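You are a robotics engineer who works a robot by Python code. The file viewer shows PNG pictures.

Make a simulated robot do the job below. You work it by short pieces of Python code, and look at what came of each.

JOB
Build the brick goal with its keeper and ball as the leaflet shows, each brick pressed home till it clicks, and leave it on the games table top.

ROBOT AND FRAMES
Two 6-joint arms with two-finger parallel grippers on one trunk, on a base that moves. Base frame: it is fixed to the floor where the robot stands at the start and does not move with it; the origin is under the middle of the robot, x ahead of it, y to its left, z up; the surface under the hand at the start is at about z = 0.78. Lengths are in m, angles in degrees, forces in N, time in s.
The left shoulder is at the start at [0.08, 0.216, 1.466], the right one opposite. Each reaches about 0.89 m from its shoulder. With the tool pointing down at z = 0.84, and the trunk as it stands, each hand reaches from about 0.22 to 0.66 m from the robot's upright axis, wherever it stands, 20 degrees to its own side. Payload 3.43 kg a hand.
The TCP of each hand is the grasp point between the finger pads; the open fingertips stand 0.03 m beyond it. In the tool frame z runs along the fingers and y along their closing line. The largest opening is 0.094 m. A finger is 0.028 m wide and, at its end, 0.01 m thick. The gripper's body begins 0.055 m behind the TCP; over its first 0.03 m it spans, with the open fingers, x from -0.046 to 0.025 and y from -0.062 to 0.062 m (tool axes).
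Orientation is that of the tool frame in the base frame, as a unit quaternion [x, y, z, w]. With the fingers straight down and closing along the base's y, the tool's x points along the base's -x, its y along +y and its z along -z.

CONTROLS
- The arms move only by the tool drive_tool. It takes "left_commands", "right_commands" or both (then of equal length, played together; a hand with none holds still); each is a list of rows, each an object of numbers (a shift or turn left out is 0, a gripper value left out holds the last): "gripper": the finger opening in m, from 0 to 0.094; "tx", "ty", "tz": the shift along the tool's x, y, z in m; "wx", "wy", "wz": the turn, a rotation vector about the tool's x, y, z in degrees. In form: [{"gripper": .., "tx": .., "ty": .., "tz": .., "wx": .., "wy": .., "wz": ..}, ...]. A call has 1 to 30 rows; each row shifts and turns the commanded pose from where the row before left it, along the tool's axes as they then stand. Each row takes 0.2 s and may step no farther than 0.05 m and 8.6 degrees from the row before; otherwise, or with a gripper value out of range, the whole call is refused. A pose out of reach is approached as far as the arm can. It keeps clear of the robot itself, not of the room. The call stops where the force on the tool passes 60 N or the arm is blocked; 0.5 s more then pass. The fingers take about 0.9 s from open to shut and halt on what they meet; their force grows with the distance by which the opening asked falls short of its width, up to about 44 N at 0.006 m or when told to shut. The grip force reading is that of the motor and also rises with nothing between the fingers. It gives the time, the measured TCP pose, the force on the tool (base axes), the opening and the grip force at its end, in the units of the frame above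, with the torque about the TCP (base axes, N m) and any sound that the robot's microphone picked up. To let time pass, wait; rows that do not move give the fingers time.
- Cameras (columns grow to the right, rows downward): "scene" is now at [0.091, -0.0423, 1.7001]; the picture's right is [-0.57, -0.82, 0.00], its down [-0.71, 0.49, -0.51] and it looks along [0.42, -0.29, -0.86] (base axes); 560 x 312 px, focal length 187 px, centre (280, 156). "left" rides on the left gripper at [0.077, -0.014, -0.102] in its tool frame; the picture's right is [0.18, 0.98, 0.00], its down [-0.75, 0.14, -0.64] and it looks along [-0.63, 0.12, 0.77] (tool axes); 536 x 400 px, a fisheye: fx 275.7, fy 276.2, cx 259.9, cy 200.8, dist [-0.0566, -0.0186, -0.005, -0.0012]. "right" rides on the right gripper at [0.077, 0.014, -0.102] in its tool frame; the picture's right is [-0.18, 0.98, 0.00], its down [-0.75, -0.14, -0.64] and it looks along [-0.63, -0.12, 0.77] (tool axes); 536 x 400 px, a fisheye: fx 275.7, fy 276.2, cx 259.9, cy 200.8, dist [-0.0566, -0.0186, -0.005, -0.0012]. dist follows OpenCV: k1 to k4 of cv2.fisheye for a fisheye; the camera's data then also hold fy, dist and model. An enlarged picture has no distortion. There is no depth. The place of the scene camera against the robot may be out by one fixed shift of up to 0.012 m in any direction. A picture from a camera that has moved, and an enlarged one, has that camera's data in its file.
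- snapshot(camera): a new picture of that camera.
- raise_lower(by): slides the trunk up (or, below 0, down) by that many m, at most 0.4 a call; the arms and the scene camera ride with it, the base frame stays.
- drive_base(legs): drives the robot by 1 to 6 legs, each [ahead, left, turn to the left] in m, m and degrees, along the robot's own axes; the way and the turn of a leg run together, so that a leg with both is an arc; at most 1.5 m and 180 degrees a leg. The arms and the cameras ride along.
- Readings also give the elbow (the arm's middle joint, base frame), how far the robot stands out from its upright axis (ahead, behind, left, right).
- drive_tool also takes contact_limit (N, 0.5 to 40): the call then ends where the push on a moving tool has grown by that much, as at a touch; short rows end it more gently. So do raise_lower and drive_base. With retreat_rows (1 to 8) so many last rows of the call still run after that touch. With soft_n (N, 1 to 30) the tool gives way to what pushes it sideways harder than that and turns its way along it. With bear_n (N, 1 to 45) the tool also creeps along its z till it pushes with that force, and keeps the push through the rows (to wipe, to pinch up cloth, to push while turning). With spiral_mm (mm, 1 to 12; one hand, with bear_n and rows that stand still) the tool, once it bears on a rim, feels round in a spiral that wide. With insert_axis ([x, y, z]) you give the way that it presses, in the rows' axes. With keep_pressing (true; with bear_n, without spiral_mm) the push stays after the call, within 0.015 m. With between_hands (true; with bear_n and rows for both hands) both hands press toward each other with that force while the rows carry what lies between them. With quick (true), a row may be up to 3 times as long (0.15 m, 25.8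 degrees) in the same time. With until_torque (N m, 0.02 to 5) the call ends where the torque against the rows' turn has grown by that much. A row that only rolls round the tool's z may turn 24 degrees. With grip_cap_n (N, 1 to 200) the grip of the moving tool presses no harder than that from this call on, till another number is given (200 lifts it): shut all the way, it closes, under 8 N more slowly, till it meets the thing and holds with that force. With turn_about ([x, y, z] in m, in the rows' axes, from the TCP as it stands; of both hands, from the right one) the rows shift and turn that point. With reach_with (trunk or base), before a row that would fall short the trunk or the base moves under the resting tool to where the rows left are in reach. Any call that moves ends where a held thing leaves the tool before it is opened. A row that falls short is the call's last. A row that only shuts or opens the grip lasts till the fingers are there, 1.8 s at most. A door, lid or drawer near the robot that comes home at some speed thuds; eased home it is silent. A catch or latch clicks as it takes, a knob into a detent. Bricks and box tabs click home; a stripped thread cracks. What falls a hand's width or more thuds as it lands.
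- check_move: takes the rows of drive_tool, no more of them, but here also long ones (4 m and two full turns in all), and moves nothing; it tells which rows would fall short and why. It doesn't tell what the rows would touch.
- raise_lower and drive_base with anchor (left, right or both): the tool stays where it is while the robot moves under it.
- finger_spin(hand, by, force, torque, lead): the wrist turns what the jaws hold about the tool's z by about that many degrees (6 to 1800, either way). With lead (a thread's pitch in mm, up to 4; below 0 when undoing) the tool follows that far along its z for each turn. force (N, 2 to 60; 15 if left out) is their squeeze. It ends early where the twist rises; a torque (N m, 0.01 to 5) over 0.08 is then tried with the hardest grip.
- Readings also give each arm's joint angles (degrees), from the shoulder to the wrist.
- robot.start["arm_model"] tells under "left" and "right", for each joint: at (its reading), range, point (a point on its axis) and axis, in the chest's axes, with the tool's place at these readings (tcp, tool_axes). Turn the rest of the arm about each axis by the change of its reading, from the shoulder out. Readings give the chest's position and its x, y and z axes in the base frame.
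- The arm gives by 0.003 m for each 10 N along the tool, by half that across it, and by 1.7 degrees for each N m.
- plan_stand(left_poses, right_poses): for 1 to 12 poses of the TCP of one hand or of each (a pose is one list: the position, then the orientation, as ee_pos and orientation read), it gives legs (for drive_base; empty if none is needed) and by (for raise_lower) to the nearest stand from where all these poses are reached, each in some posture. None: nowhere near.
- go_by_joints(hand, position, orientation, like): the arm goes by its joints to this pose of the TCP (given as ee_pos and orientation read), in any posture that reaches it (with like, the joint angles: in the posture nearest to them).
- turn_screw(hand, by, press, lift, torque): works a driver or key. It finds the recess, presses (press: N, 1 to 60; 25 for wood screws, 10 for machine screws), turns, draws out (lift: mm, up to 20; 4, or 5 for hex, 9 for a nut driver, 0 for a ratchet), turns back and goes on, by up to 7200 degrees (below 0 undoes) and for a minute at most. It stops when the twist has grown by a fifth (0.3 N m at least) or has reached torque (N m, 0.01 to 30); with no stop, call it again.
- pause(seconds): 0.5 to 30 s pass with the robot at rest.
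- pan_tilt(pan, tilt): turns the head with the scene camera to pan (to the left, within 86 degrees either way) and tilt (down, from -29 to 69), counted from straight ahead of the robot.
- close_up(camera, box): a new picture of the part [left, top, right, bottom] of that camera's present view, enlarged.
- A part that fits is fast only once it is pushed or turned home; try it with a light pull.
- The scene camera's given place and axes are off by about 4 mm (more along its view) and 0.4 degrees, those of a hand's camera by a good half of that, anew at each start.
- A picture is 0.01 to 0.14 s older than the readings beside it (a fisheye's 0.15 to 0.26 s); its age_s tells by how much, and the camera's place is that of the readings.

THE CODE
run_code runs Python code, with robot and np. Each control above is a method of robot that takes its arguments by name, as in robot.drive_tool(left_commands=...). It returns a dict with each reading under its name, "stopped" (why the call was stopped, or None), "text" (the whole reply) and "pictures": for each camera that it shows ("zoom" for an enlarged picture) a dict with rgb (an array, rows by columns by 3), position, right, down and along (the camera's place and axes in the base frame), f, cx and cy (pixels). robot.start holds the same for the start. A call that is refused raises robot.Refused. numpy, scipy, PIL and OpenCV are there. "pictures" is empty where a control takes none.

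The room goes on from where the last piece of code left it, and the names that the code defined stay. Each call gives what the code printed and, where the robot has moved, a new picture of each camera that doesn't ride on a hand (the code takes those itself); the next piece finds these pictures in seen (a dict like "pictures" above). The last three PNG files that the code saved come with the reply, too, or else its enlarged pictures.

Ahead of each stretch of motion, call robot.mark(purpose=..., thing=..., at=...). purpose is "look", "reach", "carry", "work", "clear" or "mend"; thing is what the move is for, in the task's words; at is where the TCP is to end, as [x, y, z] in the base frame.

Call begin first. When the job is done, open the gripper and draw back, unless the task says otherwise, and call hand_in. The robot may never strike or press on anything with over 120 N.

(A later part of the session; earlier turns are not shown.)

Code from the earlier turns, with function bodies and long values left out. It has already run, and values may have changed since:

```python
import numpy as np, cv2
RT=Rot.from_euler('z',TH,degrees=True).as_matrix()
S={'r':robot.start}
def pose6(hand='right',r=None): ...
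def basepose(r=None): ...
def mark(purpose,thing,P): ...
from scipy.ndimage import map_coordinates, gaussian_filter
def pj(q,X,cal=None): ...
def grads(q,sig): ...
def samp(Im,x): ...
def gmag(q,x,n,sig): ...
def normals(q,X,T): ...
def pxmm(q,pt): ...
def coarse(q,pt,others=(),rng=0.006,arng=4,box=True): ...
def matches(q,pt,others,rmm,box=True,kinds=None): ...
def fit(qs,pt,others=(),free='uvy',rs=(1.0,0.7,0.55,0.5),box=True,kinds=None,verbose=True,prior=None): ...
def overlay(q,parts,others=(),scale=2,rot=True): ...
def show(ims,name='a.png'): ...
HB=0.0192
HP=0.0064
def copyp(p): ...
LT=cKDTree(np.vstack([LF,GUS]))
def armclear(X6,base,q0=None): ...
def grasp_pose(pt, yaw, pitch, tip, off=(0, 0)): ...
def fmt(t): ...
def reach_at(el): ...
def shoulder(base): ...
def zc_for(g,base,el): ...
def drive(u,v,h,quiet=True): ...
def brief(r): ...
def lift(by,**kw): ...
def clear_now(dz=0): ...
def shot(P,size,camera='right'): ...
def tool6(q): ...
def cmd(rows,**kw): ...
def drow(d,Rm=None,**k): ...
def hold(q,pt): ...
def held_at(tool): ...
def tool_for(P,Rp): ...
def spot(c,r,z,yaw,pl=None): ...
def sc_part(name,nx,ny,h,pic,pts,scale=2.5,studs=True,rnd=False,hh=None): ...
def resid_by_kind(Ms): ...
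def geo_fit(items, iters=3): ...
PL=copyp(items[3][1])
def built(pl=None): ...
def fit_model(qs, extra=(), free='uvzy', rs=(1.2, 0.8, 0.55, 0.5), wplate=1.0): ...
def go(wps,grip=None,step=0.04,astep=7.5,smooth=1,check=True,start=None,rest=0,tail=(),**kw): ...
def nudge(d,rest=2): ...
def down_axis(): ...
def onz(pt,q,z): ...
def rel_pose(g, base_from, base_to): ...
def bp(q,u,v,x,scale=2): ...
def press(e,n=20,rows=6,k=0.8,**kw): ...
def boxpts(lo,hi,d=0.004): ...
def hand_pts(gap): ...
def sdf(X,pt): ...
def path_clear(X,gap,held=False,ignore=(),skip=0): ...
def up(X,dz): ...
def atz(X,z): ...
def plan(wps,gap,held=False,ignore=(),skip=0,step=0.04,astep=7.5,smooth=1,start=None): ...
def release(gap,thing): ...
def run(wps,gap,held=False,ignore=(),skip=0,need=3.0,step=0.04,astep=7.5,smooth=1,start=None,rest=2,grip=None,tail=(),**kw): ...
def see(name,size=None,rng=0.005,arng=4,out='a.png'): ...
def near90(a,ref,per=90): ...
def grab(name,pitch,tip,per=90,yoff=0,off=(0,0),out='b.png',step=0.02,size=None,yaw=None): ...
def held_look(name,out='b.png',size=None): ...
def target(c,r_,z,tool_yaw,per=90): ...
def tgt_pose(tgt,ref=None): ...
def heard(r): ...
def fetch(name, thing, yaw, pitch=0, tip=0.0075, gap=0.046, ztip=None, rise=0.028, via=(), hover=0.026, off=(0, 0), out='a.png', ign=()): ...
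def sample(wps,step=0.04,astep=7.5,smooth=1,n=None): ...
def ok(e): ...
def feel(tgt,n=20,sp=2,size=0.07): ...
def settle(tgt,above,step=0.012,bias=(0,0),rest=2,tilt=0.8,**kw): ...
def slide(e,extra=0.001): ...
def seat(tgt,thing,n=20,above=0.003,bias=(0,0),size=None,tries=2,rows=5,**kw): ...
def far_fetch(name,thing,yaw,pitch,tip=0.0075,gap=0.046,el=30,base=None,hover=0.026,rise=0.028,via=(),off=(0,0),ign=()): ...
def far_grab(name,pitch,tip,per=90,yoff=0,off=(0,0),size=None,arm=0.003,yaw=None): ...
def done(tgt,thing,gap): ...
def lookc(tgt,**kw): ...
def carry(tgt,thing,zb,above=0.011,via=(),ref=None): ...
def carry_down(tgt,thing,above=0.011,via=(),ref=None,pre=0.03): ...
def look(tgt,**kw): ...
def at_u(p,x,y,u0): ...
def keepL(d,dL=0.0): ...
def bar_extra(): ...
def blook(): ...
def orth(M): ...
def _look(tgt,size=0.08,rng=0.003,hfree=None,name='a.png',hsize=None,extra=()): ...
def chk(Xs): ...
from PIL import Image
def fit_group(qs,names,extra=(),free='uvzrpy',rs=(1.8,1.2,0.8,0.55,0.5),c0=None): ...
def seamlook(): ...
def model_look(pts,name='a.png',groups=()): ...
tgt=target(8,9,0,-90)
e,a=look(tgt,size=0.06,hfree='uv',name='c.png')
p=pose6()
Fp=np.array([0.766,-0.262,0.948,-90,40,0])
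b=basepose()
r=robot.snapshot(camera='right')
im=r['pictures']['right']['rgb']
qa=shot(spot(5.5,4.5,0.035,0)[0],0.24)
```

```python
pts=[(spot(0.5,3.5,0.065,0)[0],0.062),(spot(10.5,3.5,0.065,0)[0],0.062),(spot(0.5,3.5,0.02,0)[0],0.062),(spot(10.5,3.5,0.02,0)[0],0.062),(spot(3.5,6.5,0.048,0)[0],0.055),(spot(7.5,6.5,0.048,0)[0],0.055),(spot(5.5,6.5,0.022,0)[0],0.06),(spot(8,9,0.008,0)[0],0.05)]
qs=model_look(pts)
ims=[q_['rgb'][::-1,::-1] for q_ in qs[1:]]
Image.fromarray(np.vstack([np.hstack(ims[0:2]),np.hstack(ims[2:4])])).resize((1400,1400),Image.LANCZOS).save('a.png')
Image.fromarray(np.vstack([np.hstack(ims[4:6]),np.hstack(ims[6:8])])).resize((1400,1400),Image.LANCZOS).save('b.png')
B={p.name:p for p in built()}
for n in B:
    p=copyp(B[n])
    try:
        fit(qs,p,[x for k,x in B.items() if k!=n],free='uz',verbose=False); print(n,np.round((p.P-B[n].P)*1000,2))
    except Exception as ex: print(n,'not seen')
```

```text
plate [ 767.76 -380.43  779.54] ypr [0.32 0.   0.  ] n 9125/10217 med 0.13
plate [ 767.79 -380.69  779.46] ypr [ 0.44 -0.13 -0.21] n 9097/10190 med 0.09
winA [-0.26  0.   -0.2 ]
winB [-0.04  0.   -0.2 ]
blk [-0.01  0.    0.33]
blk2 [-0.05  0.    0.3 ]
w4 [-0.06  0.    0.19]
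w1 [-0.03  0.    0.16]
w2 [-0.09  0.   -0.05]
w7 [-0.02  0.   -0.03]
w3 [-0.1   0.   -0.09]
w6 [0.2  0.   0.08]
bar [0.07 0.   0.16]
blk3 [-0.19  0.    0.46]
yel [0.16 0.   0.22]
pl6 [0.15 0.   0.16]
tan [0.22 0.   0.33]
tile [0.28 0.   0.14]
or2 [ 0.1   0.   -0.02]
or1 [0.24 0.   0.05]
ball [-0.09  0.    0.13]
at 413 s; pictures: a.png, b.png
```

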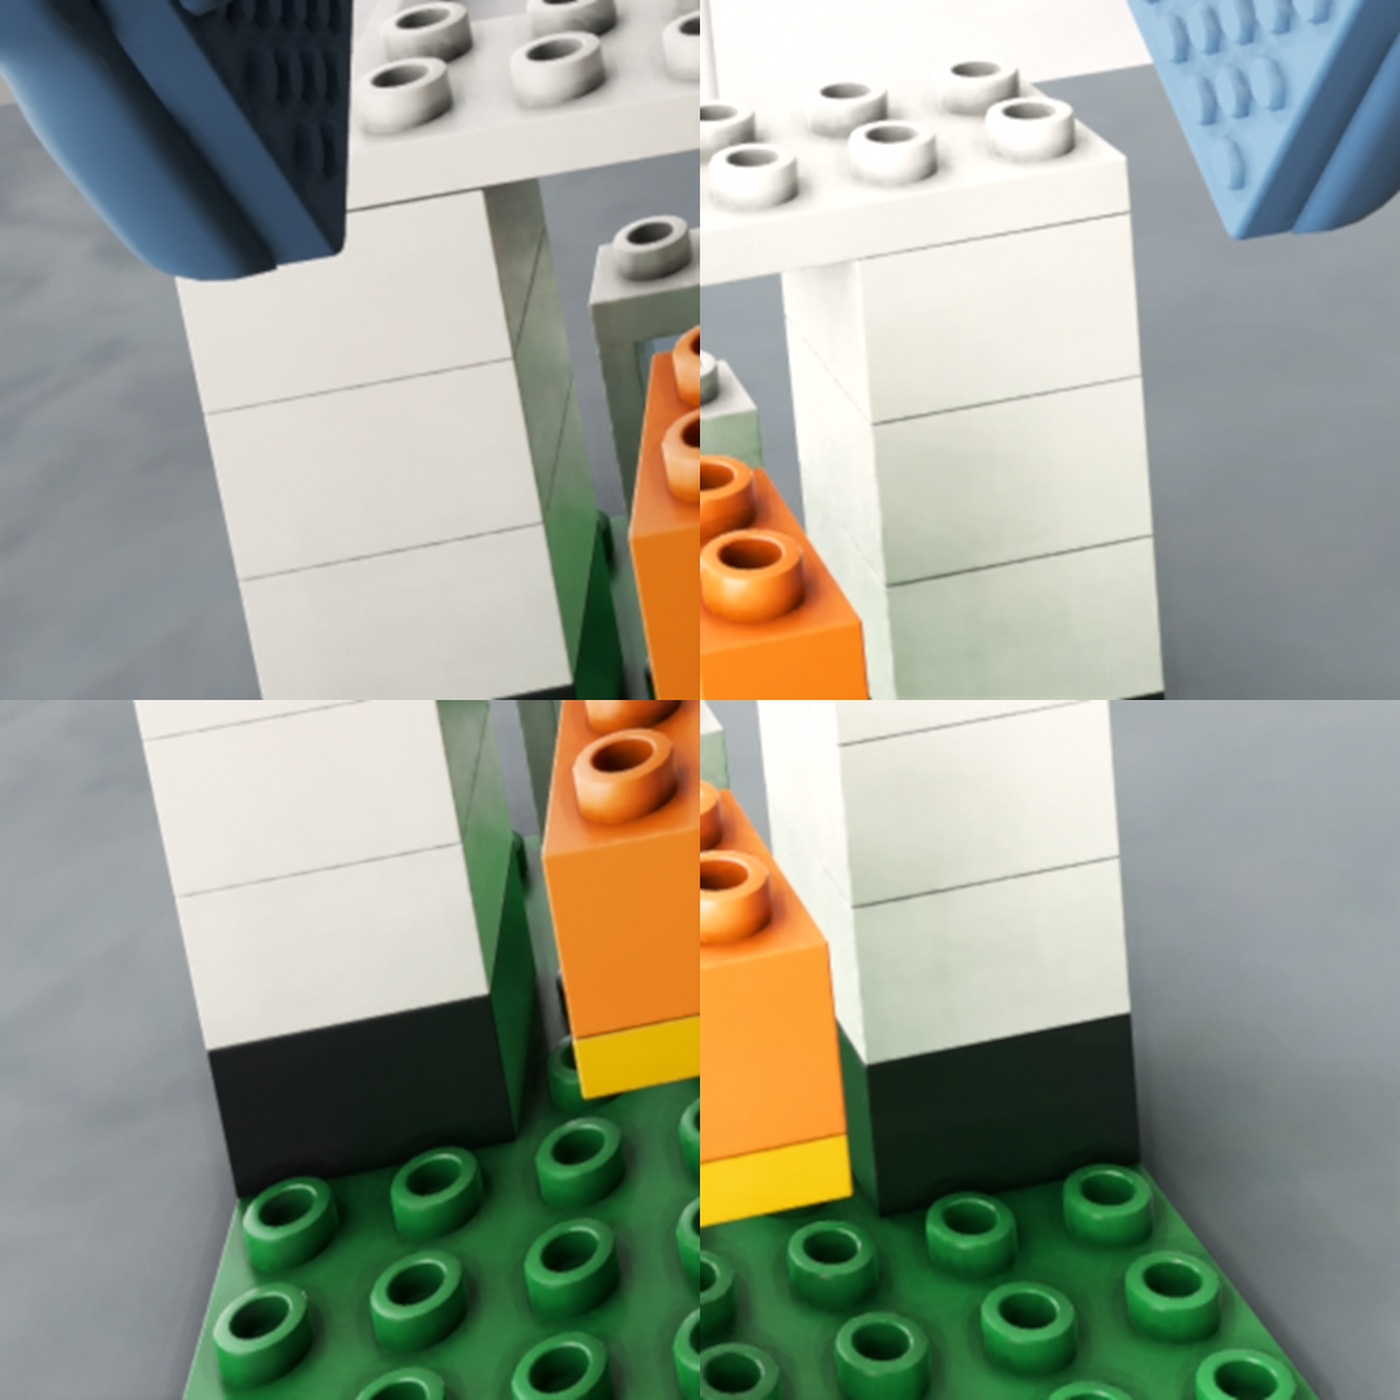

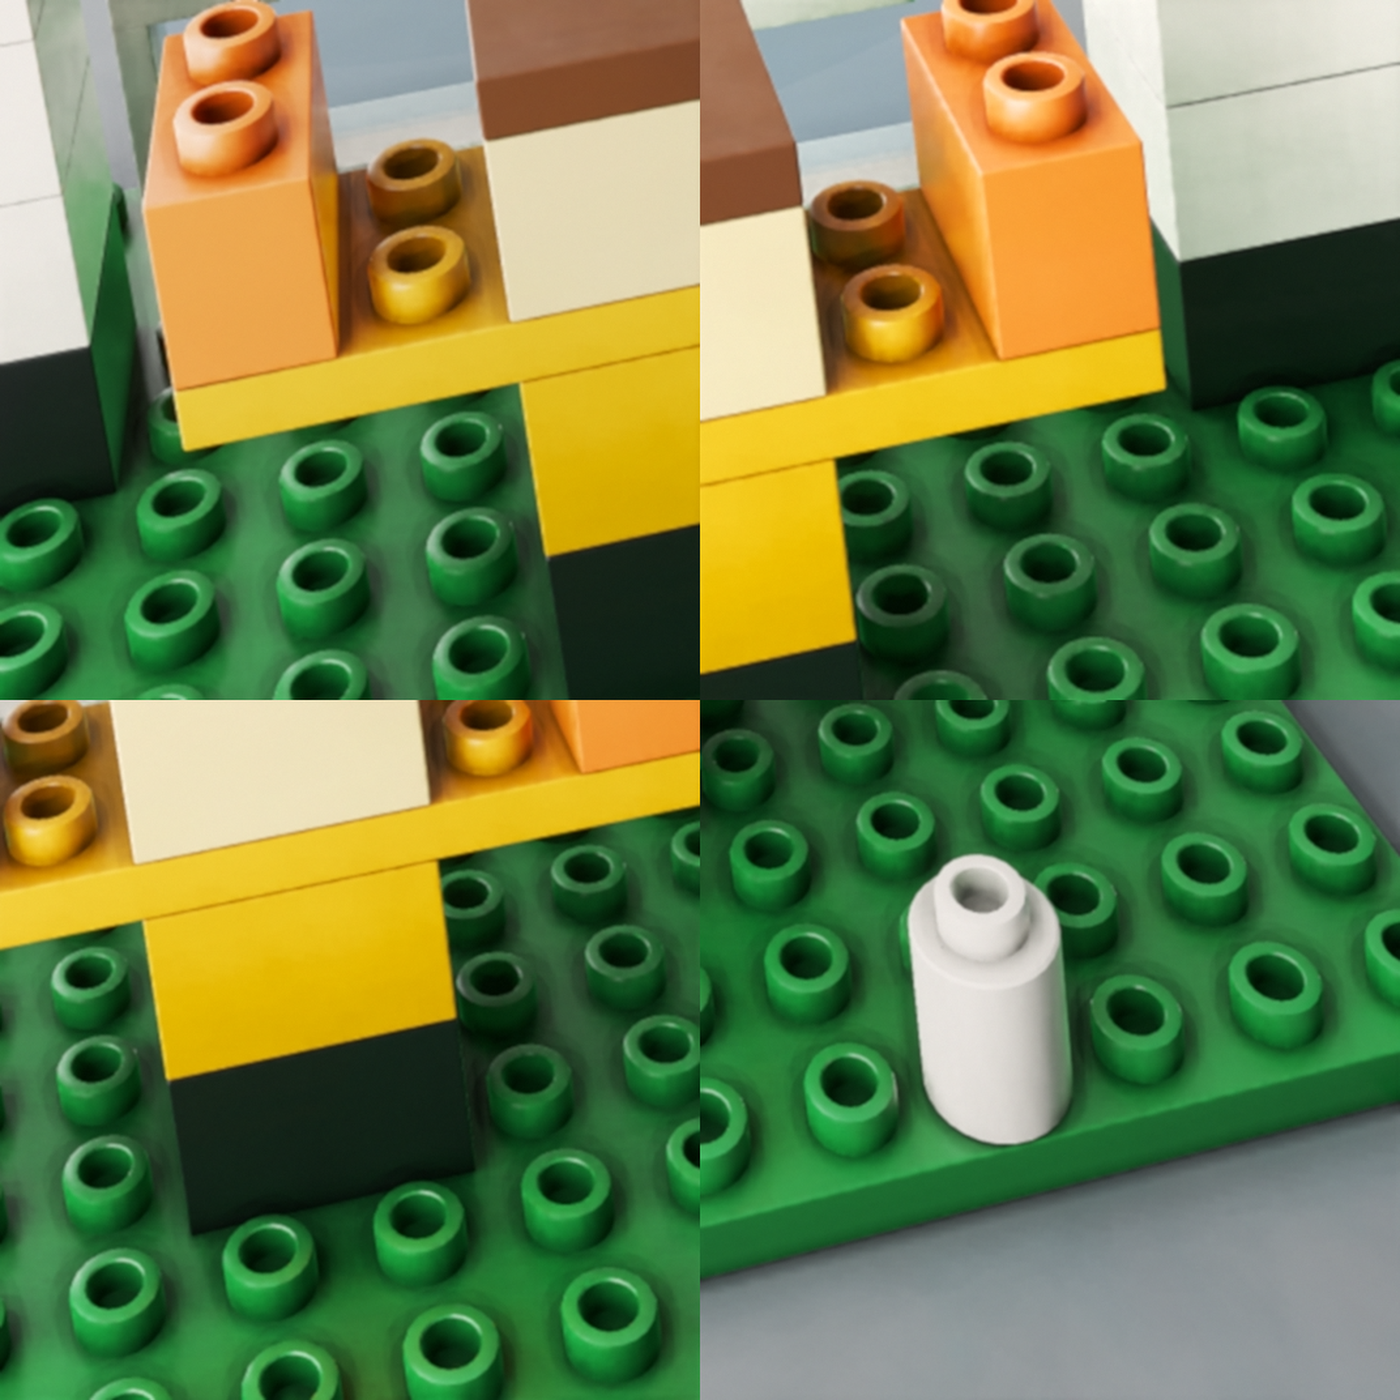

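```python
def seam(c,z,size=0.03):
    P=spot(c,3.5,z,0)[0]; q=shot(P,size); q['Rc0']=qs[0]['Rc0']; q['tool']=qs[0]['tool']
    g=(q['rgb'].astype(float).mean(2)/255)**2.2; out=[]
    for du in (-0.004,0.0,0.004):
        zz=np.arange(-0.002,0.002,0.00004); prof=[]
        for d2 in np.linspace(-0.001,0.001,9):
            X=P+np.c_[np.full_like(zz,du+d2),np.full_like(zz,-0.0002),zz]; x=pj(q,X); prof.append(map_coordinates(g,[x[:,1],x[:,0]],order=1))
        pr=np.mean(prof,0); k=pr.argmin(); lo=np.median(pr[max(0,k-30):max(1,k-18)]); hi=np.median(pr[min(len(pr)-1,k+18):k+30]); bg=np.where(np.arange(len(pr))<k,lo,hi)
        s=slice(max(0,k-18),k+18); out.append(round(float((1-pr[s]/bg[s]).sum()*0.04),2))
    return q,out
ims=[]
for c,z in ((0.15+0.85,4*HB),(10.5,4*HB),(1.0,3*HB),(10.5,3*HB),(1.0,2*HB),(10.5,2*HB)):
    q,o=seam(c,z); print(c,round(z/HB),o); ims.append(q['rgb'][::-1,::-1])
Image.fromarray(np.vstack([np.hstack(ims[0:2]),np.hstack(ims[2:4])])).resize((1200,1200),Image.LANCZOS).save('a.png')
```

```text
1.0 4 [0.34, 0.35, 0.33]
10.5 4 [0.24, 0.22, 0.2]
1.0 3 [0.16, 0.16, 0.16]
10.5 3 [0.18, 0.18, 0.22]
1.0 2 [0.15, 0.14, 0.15]
10.5 2 [0.27, 0.28, 0.29]
at 413 s; pictures: a.png
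```

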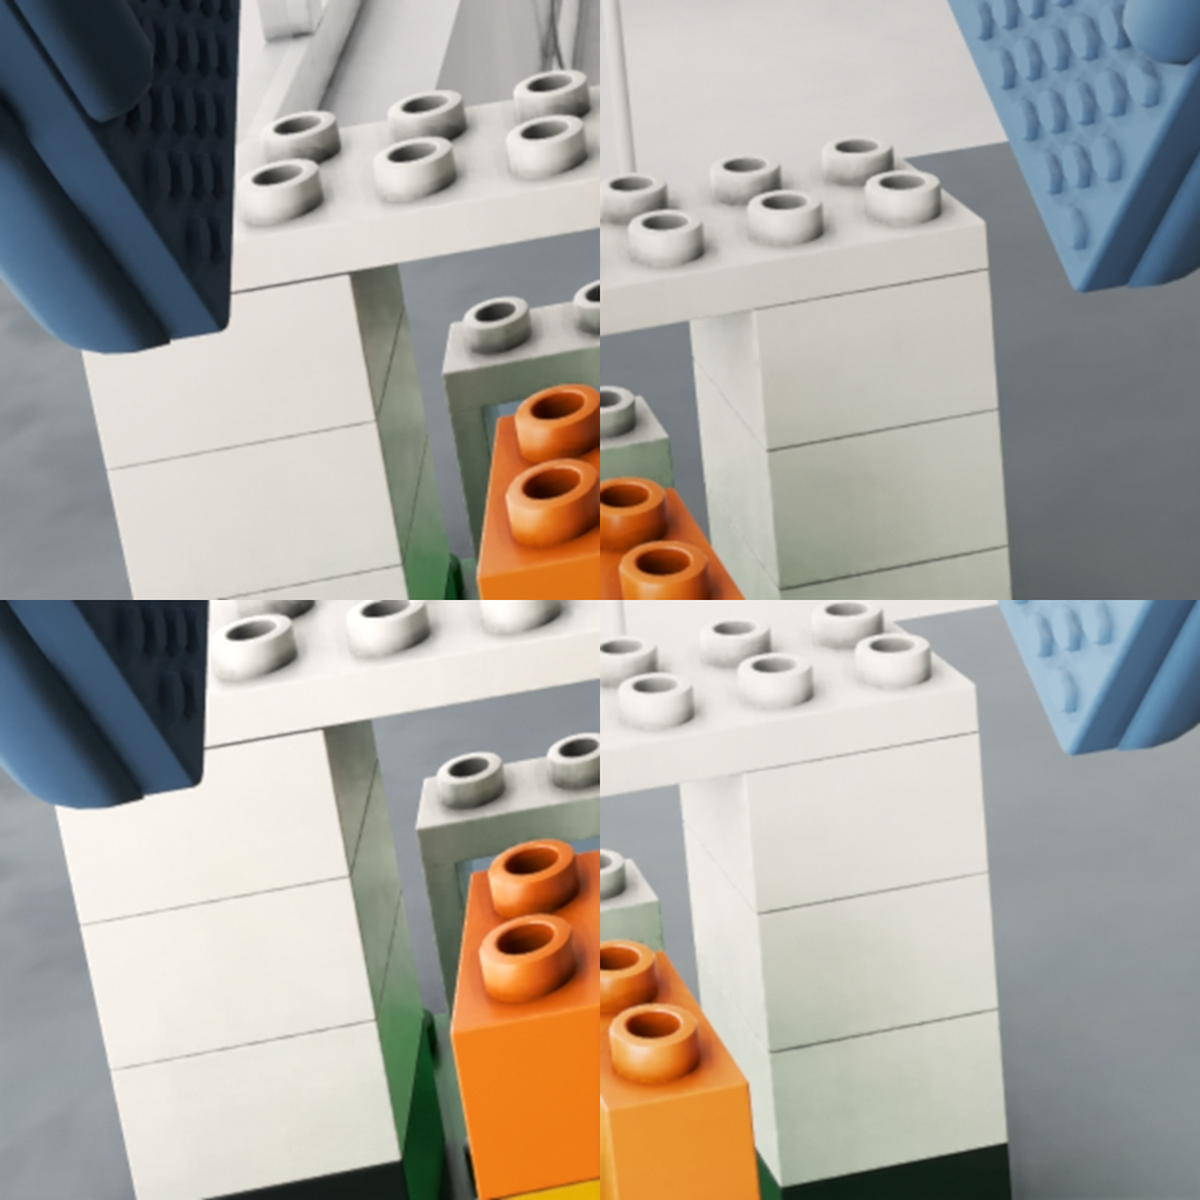

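```python
qb=[shot(spot(c,2.5,4*HB+HP,0)[0],0.07) for c in (2,5.5,9.5)]
for q_ in qb: q_['Rc0']=qs[0]['Rc0']; q_['tool']=qs[0]['tool']
_=fit_group(qb,['bar'],free='uzrpy',rs=(0.8,0.55,0.5),c0=spot(5.5,2.5,4*HB,0)[0])
r=robot.close_up(camera='scene',box=[240,50,380,170]); pz=r['pictures']['zoom']
Lp=LT.data[::7]@RT.T; d=Lp-np.array(pz['position']); x=d@np.array(pz['right'])/(d@np.array(pz['along']))*pz['f']+pz['cx']; y=d@np.array(pz['down'])/(d@np.array(pz['along']))*pz['f']+pz['cy']
im=np.array(Image.fromarray(pz['rgb']).resize((pz['rgb'].shape[1]*2,pz['rgb'].shape[0]*2),Image.LANCZOS))
for a_,b_ in zip(x*2,y*2):
    if 0<=a_<im.shape[1]-1 and 0<=b_<im.shape[0]-1: im[int(b_):int(b_)+2,int(a_):int(a_)+2]=(255,0,0)
Image.fromarray(im).save('a.png'); print(PL, pose6(), S['r']['right_finger_gap'], S['r']['left_finger_gap'])
```

```text
['bar'] shift mm [0.   0.   0.13] rot [ 0.47 -0.05  0.18] n 1345 med 0.09
plate [ 767.35 -379.95  778.58] ypr [0.44 0.   0.  ] [  0.7641  -0.2641   0.9483 -90.0736  40.1367  -0.06  ] 0.0938 0.0942
at 413 s; pictures: a.png
```

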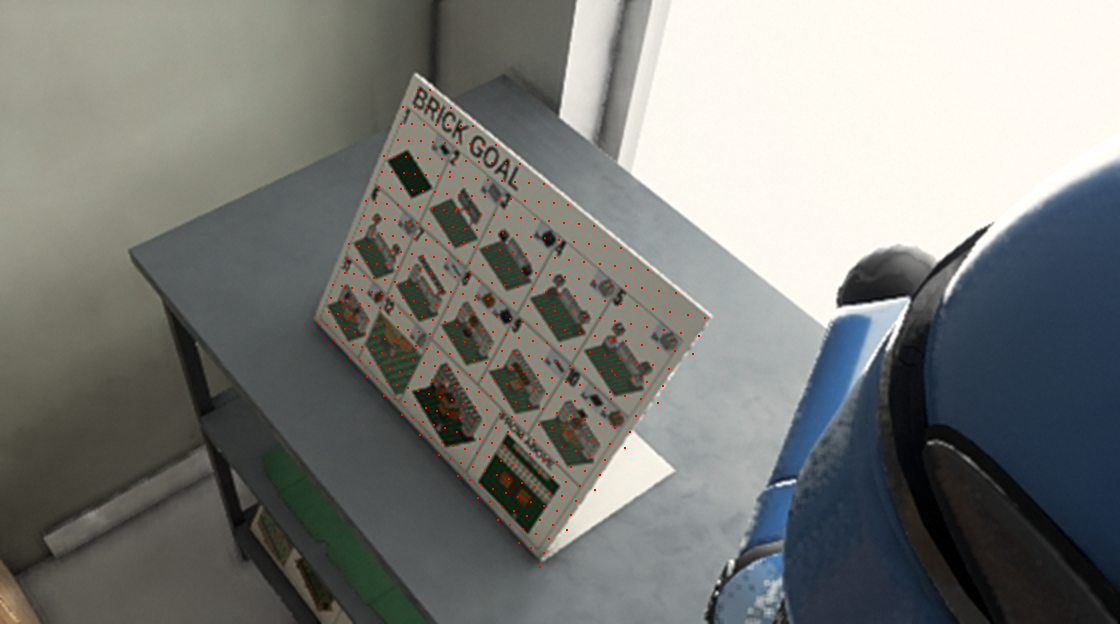

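Request:
hand_in()

```text
Handed in.
```

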